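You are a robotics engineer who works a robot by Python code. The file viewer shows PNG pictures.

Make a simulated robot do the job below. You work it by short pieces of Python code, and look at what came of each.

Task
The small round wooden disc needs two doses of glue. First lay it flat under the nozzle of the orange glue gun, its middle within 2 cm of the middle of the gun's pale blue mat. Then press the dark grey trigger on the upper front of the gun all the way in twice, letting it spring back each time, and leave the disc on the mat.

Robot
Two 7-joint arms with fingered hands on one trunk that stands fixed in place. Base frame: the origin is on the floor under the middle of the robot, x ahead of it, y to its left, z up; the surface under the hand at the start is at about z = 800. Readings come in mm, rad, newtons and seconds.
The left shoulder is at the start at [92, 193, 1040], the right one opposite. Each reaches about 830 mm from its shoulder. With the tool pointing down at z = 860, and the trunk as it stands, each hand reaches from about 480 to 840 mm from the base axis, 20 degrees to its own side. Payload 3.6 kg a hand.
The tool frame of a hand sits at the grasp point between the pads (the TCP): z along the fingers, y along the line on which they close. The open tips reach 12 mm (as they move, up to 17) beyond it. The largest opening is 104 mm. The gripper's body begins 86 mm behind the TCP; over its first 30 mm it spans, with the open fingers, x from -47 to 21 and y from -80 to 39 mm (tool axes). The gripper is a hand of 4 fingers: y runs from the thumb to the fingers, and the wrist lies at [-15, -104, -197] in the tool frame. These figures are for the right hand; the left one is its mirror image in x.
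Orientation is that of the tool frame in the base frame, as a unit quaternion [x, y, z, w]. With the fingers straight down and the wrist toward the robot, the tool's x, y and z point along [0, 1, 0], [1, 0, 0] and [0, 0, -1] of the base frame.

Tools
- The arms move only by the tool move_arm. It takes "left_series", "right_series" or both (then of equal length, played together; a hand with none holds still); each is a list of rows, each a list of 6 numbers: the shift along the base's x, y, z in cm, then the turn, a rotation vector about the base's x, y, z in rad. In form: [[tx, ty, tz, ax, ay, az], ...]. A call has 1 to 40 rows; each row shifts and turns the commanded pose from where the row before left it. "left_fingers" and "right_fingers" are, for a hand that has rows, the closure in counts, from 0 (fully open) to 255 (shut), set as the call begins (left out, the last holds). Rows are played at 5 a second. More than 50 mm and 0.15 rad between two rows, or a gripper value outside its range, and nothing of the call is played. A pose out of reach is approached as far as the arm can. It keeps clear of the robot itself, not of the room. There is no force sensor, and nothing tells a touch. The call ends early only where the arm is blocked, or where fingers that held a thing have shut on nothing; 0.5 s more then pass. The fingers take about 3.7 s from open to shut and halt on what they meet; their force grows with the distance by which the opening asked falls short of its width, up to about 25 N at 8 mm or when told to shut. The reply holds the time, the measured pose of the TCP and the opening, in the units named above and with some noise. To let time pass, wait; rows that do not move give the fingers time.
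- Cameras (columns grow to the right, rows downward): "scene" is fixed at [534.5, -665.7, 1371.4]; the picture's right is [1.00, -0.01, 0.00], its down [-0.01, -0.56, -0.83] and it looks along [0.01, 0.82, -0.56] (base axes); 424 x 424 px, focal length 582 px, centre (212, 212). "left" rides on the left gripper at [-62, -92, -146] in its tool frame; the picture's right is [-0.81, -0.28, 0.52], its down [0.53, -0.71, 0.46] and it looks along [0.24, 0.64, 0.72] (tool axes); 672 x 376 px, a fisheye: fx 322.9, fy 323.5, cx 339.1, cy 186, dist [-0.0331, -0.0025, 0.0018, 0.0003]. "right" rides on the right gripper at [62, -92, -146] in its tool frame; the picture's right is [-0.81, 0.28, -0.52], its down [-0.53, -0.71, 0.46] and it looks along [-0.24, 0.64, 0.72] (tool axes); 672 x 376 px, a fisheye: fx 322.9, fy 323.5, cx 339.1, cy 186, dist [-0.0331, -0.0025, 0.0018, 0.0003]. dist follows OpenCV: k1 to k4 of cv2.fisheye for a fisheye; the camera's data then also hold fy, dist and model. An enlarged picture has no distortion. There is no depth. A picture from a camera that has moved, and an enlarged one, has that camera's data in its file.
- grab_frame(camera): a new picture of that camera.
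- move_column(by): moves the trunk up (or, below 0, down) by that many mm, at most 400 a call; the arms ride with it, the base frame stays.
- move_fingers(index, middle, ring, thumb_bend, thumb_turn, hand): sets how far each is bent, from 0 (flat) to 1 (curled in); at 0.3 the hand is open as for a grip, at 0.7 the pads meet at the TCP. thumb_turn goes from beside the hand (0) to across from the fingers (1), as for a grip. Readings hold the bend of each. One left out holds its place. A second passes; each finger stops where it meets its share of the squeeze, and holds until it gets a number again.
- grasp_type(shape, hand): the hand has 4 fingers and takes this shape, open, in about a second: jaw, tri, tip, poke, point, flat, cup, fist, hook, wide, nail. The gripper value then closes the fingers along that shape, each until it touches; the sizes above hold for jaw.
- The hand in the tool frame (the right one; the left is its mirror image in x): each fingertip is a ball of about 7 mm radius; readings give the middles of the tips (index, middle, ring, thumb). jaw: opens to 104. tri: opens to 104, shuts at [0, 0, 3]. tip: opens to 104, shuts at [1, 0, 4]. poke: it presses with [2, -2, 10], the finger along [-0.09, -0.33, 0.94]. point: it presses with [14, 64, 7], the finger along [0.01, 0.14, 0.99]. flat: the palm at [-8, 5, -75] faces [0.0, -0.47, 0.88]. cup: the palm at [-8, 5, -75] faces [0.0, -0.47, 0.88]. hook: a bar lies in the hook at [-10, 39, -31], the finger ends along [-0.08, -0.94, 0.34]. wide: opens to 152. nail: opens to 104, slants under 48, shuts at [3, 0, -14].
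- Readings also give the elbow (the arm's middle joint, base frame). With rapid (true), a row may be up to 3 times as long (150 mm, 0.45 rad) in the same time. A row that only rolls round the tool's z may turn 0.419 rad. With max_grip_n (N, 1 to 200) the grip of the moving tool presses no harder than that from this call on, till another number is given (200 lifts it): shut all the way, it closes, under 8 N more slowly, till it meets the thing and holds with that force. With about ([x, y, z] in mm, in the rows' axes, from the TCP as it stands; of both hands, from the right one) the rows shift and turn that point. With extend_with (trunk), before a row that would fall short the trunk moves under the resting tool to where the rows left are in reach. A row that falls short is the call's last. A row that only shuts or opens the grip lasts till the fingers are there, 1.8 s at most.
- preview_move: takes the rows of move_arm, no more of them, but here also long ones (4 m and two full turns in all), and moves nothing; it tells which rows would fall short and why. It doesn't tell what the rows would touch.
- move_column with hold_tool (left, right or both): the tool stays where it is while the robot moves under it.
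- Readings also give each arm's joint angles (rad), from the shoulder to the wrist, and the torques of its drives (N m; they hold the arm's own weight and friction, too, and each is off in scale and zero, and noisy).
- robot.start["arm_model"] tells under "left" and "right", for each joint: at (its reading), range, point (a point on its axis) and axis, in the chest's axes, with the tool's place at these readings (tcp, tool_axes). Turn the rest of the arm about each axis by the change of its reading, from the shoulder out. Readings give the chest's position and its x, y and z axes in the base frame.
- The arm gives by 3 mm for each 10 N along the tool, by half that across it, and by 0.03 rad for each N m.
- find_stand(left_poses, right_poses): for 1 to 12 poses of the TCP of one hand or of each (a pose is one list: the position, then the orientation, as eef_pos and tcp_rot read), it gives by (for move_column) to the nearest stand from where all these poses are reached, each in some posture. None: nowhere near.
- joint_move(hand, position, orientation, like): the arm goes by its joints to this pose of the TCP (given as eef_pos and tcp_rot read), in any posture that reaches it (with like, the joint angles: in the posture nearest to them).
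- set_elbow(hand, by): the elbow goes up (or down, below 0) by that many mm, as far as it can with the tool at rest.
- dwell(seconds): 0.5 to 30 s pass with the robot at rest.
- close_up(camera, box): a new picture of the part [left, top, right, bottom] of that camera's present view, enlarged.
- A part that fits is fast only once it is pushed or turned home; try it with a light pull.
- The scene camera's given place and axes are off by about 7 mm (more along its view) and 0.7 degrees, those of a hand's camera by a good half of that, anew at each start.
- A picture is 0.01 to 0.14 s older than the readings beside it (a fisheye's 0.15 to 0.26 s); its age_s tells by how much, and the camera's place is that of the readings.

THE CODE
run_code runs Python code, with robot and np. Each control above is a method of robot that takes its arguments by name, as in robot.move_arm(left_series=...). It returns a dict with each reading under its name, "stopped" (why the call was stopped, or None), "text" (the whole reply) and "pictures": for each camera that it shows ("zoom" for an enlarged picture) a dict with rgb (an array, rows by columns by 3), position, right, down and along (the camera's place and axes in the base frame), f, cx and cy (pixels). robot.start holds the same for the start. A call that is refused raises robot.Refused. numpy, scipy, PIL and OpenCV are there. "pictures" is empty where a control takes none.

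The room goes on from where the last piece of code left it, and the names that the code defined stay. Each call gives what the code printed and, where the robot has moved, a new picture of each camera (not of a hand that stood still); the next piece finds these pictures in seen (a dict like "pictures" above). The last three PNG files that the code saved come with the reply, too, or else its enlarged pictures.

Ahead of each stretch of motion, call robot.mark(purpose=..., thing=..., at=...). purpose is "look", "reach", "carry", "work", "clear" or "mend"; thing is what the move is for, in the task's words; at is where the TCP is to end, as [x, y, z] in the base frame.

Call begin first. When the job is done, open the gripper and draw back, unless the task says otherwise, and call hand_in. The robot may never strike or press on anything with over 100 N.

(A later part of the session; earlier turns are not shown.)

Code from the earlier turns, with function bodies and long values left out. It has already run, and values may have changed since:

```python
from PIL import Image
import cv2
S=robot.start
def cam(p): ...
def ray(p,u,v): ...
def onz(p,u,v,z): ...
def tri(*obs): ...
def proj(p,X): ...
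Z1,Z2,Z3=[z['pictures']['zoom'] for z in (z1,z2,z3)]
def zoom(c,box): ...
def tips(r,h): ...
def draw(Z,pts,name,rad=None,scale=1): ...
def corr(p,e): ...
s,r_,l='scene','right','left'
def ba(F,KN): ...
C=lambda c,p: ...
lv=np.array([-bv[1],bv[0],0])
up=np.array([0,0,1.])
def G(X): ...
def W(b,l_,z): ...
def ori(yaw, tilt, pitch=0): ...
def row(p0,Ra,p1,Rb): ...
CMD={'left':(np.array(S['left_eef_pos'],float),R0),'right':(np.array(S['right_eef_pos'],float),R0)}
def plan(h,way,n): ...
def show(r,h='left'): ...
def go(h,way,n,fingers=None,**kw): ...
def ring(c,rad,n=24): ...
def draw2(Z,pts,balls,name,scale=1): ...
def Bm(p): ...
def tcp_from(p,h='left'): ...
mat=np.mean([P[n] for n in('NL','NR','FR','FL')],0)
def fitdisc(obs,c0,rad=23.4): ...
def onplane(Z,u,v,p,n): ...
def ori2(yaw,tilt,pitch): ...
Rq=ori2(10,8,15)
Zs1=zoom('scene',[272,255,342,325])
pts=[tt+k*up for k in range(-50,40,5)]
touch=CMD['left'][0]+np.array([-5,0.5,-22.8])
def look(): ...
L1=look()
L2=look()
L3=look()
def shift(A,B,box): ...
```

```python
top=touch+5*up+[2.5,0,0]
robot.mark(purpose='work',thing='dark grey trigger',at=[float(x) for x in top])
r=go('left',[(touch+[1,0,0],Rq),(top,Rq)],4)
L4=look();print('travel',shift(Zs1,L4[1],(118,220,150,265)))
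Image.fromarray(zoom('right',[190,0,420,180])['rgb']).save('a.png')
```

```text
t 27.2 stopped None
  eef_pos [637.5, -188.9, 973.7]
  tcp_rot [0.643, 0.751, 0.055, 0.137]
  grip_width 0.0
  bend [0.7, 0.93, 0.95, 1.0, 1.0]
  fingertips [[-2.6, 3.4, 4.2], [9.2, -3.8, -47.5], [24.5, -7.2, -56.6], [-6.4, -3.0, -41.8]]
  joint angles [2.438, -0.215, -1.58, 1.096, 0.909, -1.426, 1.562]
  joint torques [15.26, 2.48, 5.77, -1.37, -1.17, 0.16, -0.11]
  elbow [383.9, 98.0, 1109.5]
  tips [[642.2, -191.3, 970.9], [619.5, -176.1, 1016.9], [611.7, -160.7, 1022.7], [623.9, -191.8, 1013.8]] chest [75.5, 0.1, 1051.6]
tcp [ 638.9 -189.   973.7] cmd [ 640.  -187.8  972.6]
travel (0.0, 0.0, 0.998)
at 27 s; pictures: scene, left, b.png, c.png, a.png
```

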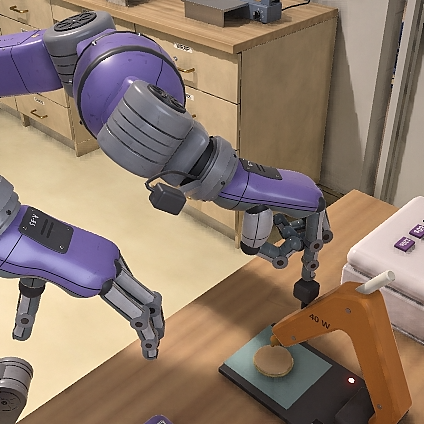

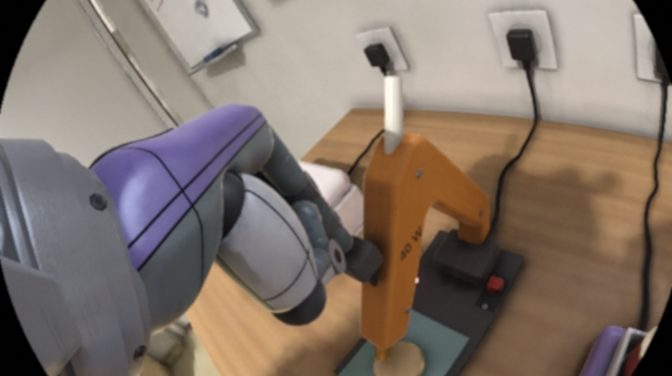

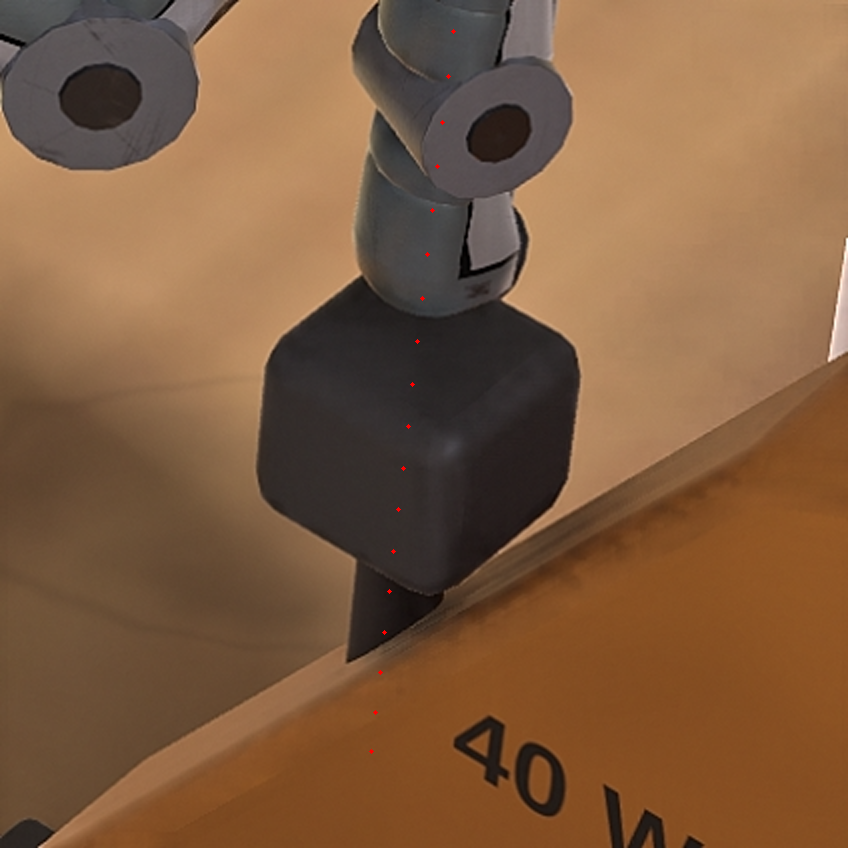

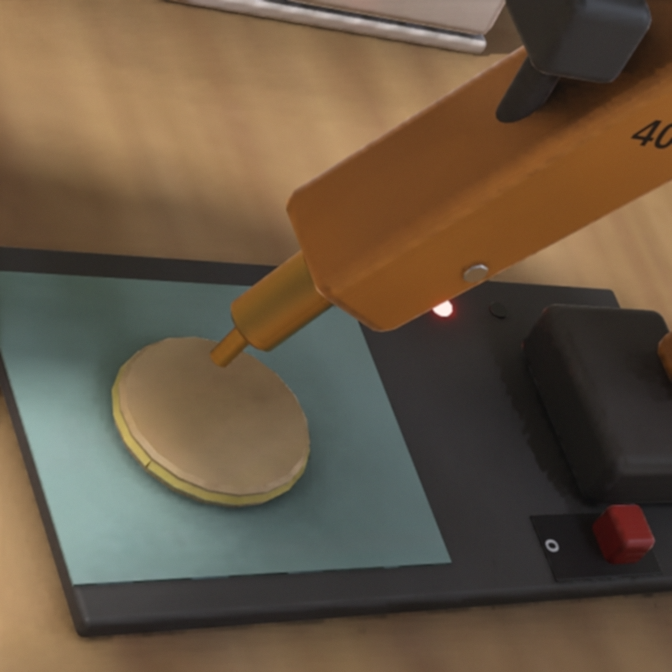

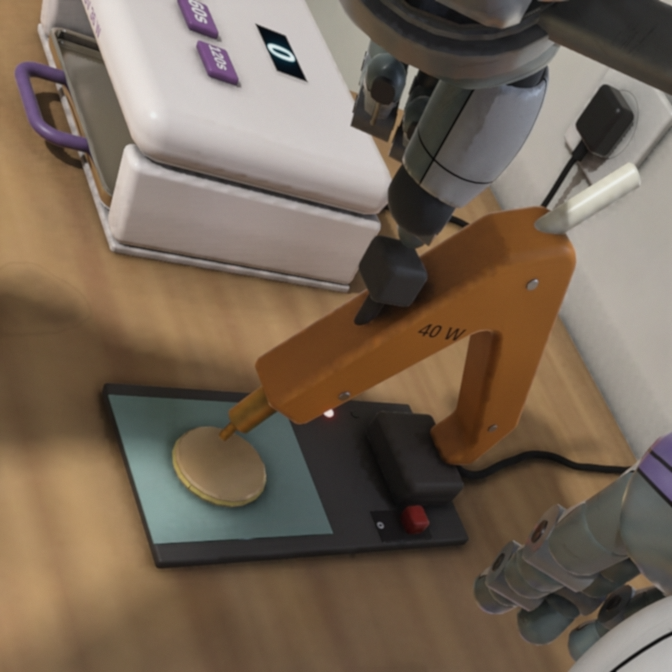

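```python
K1=zoom('scene',[345,250,415,320])
bot=touch-17*up+[1.5,0,0]
robot.mark(purpose='work',thing='dark grey trigger',at=[float(x) for x in bot])
r=go('left',[(bot,Rq)],6)
L5=look();print('travel',shift(Zs1,L5[1],(118,220,150,265)))
K2=zoom('scene',[345,250,415,320])
Image.fromarray(np.hstack([K1['rgb'],K2['rgb']])).save('a.png')
```

```text
t 28.6 stopped None
  eef_pos [638.9, -188.5, 955.9]
  tcp_rot [0.643, 0.75, 0.057, 0.14]
  grip_width 0.0
  bend [0.7, 0.93, 0.95, 1.0, 1.0]
  fingertips [[-2.1, 1.3, 2.8], [9.2, -3.8, -47.5], [24.5, -7.2, -56.6], [-6.4, -3.0, -41.8]]
  joint angles [2.405, -0.208, -1.597, 1.121, 0.874, -1.419, 1.593]
  joint torques [10.12, 2.01, 3.44, -0.59, 0.33, -0.38, -0.27]
  elbow [383.6, 100.9, 1100.3]
  tips [[641.2, -190.6, 953.9], [620.6, -175.6, 999.0], [612.8, -160.3, 1004.6], [625.0, -191.3, 995.9]] chest [76.1, -0.1, 1052.0]
tcp [ 638.4 -188.7  956.8] cmd [ 639.  -187.8  950.6]
travel (-4.5, 11.93, 0.988)
at 29 s; pictures: scene, left, b.png, c.png, a.png
```

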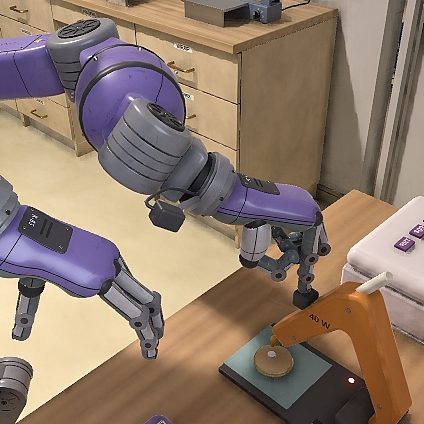

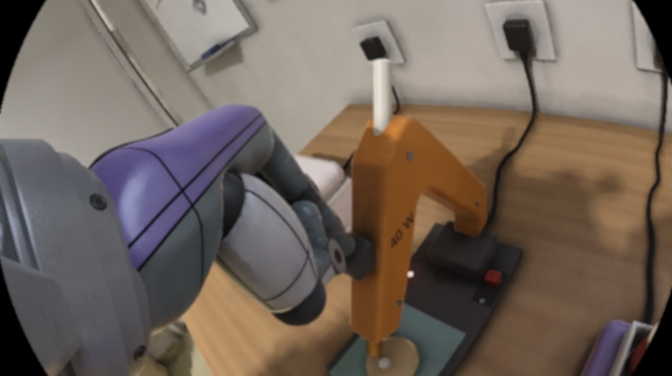

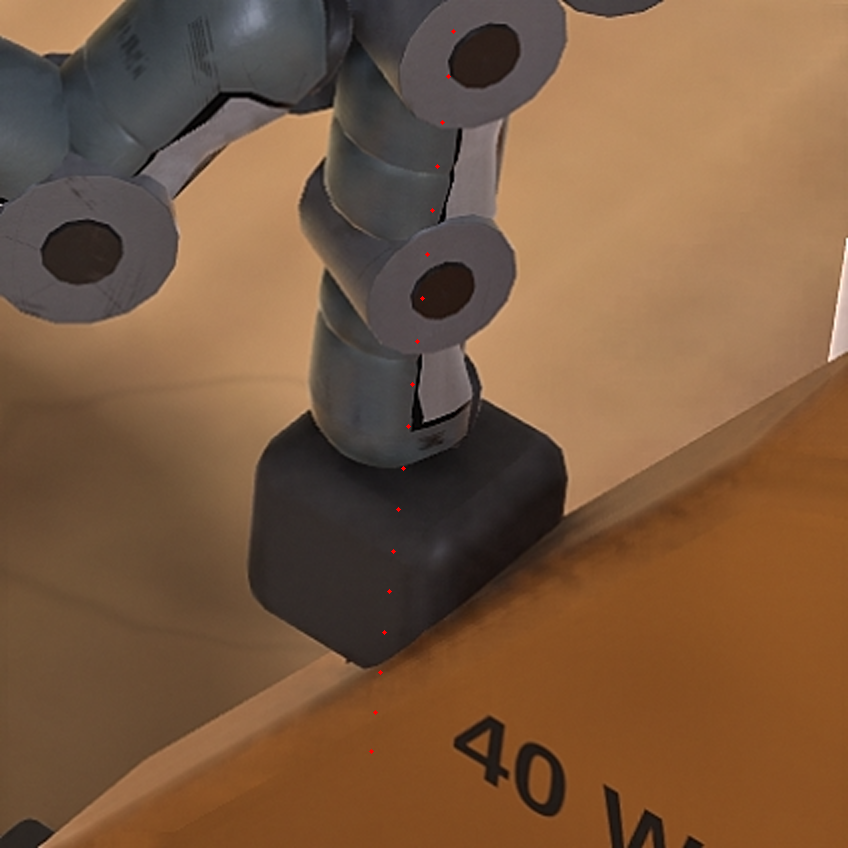

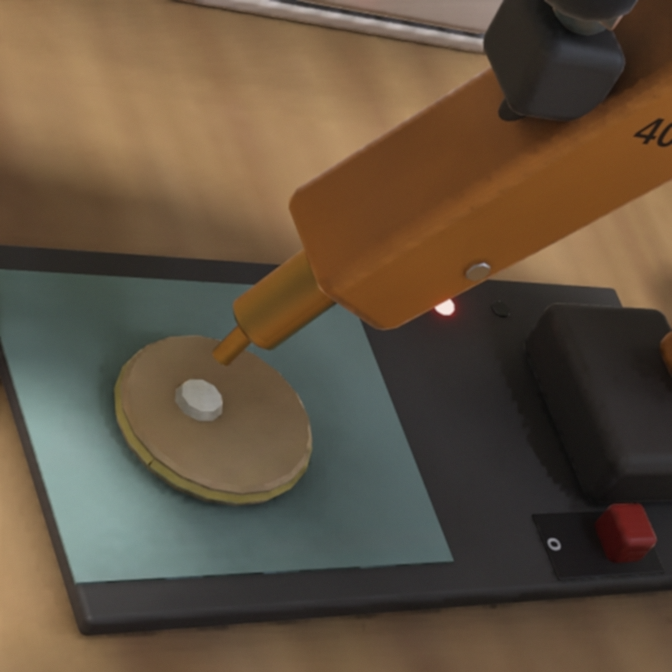

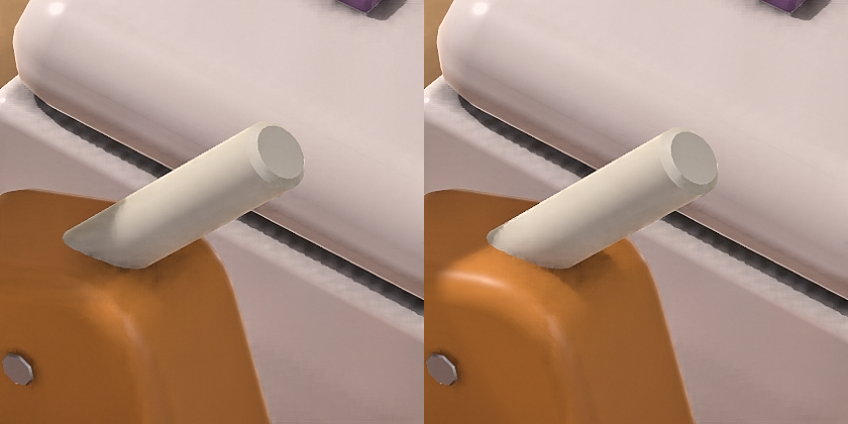

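```python
D1=zoom('scene',[237,322,307,392])
end=np.array([565,-85,1020.])
robot.mark(purpose='clear',thing='dark grey trigger',at=[float(x) for x in end])
way=[(touch+[1.5,0,12],Rq),(touch+[-8,12,36],Rq),(end,Rq)]
rows,_=plan('left',way,11)
pv=robot.preview_move(left_series=rows)['text'];print(pv)
if 'every row is in reach' in pv:
    r=go('left',way,11)
    D2=zoom('scene',[237,322,307,392])
    r=robot.grasp_type(shape='jaw',hand='left');show(r)
    L6=look();print('travel',shift(Zs1,L6[1],(118,220,150,265)))
    D3=zoom('scene',[237,322,307,392]);K3=zoom('scene',[345,250,415,320])
    Image.fromarray(np.vstack([np.hstack([D1['rgb'],D2['rgb'],D3['rgb']]),np.hstack([K1['rgb'],K2['rgb'],K3['rgb']])])).save('a.png')
```

```text
every row is in reach
left fingertips at the last pose, as now bent (base frame): [[566.0, -88.0, 1018.0], [546.0, -73.0, 1063.0], [539.0, -57.0, 1069.0], [551.0, -88.0, 1060.0]]
t 31.2 stopped None
  eef_pos [564.8, -84.7, 1019.0]
  tcp_rot [0.643, 0.751, 0.055, 0.138]
  grip_width 0.0
  bend [0.71, 0.93, 0.95, 1.0, 1.0]
  fingertips [[-3.3, 0.1, 2.7], [9.2, -3.8, -47.5], [24.5, -7.2, -56.6], [-6.4, -3.0, -41.8]]
  joint angles [2.532, 0.173, -1.487, 1.731, 1.0, -1.658, 1.707]
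  joint torques [13.91, 1.32, 7.06, -2.56, -1.03, -0.07, -0.21]
  elbow [385.8, 217.5, 1145.6]
  tips [[566.1, -88.2, 1016.9], [546.7, -71.8, 1062.2], [538.9, -56.5, 1067.9], [551.2, -87.5, 1059.0]] chest [76.6, -0.2, 1052.5]
t 32.1 stopped None
  eef_pos [565.0, -85.0, 1018.8]
  tcp_rot [0.643, 0.751, 0.055, 0.137]
  grip_width 93.0
  bend [0.33, 0.36, 0.36, 0.35, 0.98]
  fingertips [[-6.1, 52.5, 3.6], [11.0, 52.4, 3.9], [26.9, 52.2, 2.6], [-1.5, -57.4, 1.7]]
  joint angles [2.532, 0.171, -1.487, 1.728, 1.0, -1.658, 1.705]
  joint torques [14.69, 1.49, 6.92, -2.06, -1.17, -0.03, -0.14]
  elbow [385.8, 217.5, 1145.6]
  tips [[616.8, -82.6, 1029.8], [614.5, -65.8, 1027.2], [611.8, -50.2, 1026.2], [511.1, -96.2, 1002.5]] chest [76.6, -0.3, 1052.4]
tcp [ 565.4  -86.2 1018.8] cmd [ 565.  -85. 1020.]
travel (0.25, 0.0, 0.987)
at 32 s; pictures: scene, left, b.png, c.png, a.png
```

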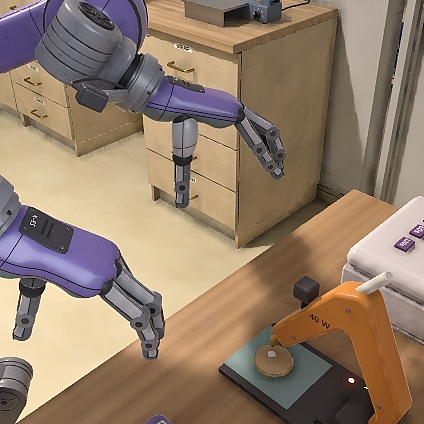

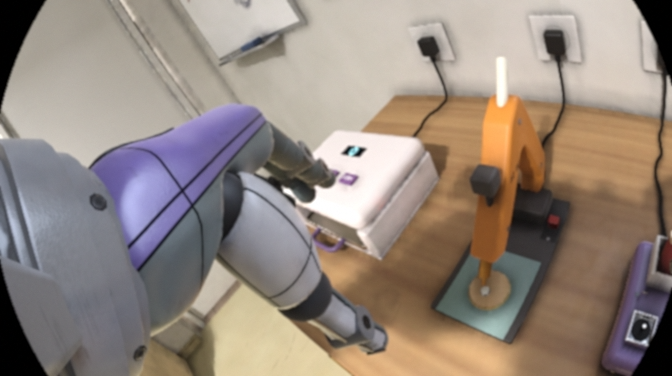

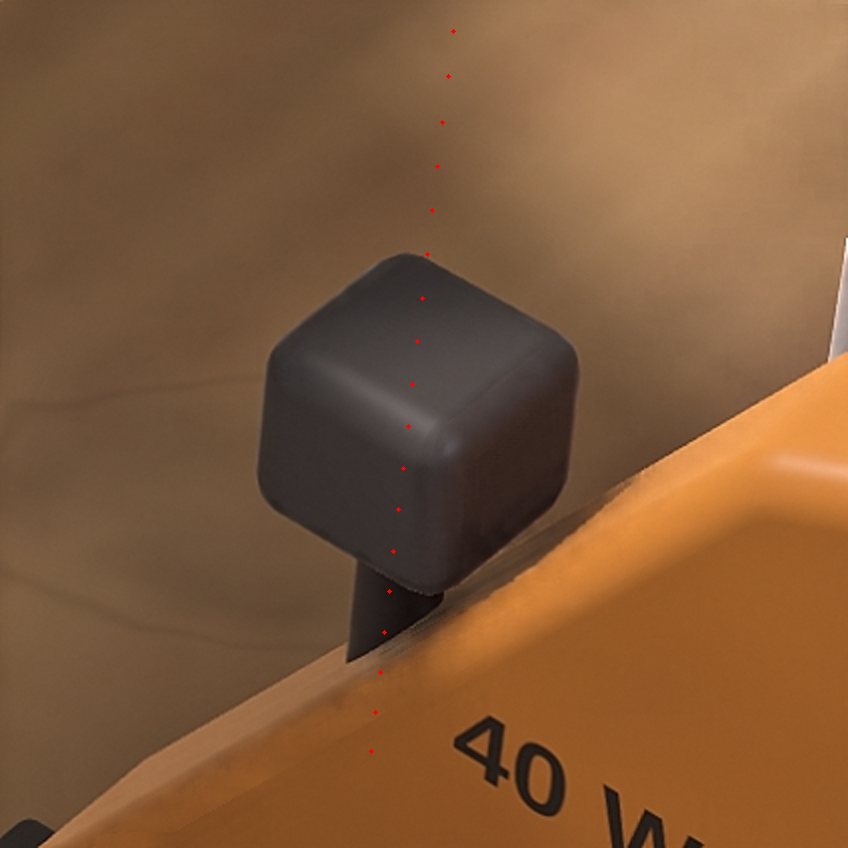

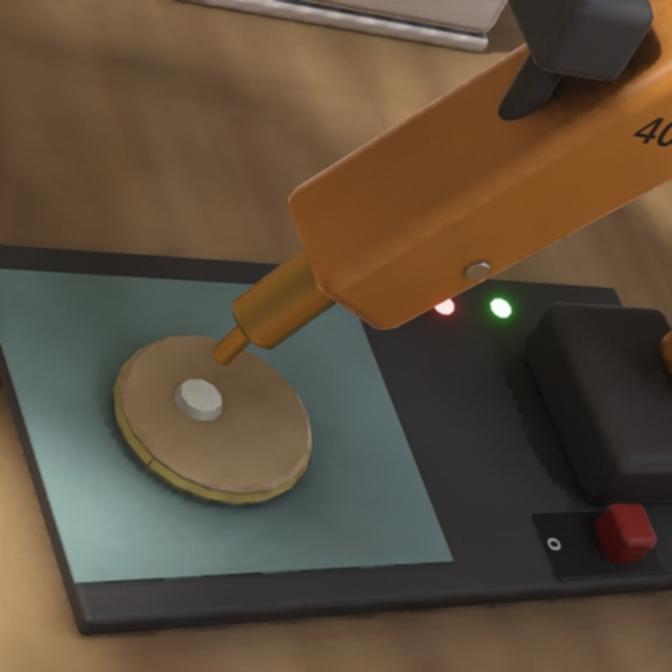

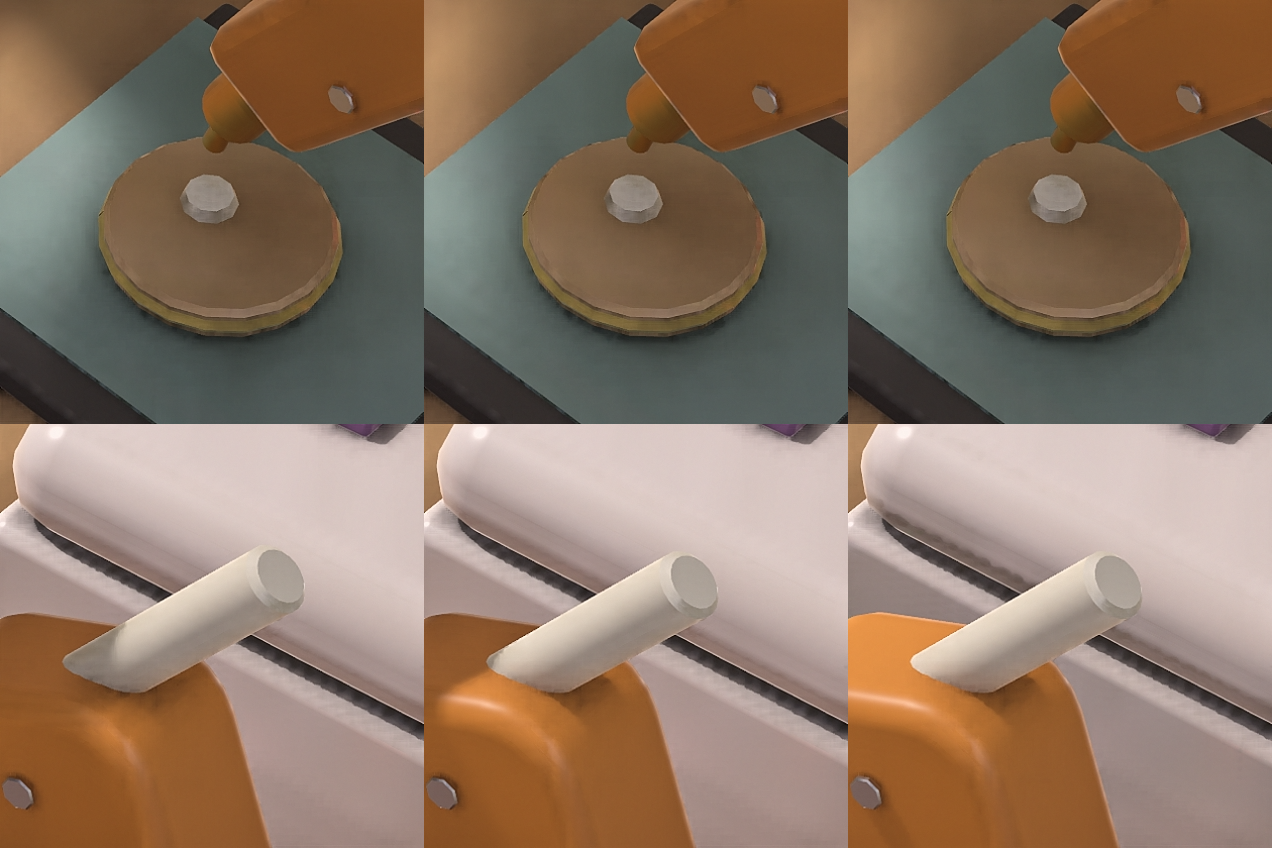

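```python
q=[onplane(C(s,Z),u,v,mat,lv) for Z,u,v in((Z1,365,141),(K1,280.5,152),(K2,270,157.5),(K3,269.5,157.5))]
print([G(x) for x in q],[round(float(np.linalg.norm(a-b)),1) for a,b in zip(q,q[1:])])
Zf=zoom('scene',[200,220,424,424])
Image.fromarray(np.hstack([Z1['rgb'],Zf['rgb']])).save('a.png')
print('disc centre vs mat middle',G(onz(C(s,D3),220.5,222,815)),G(onz(C(r_,L6[2]),216,413,815)))
Image.fromarray(np.vstack([S['pictures']['right']['rgb'],robot.grab_frame(camera='right')['pictures']['right']['rgb']])).save('b.png')
```

```text
[array([ 119.1,   -0. , 1023.4]), array([ 117.8,    0. , 1021.9]), array([ 116.4,    0. , 1020. ]), array([ 116.3,    0. , 1020. ])] [2.0, 2.4, 0.1]
disc centre vs mat middle [ -5.4  -2.5 815. ] [ -5.6  -3.1 815. ]
at 32 s; pictures: a.png, b.png
```

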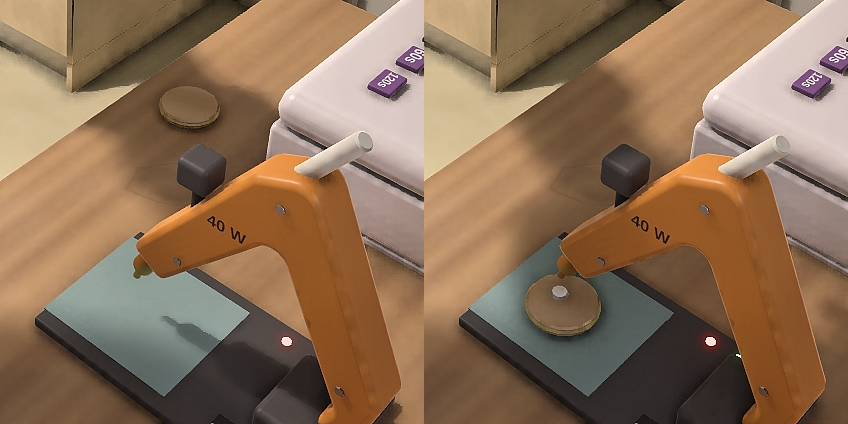

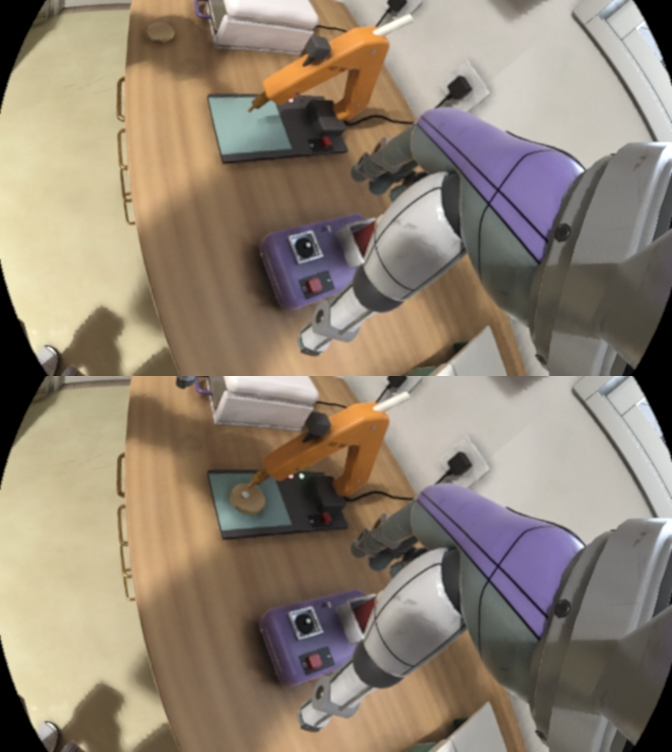

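Request:
hand_in()

```text
Handed in.
```

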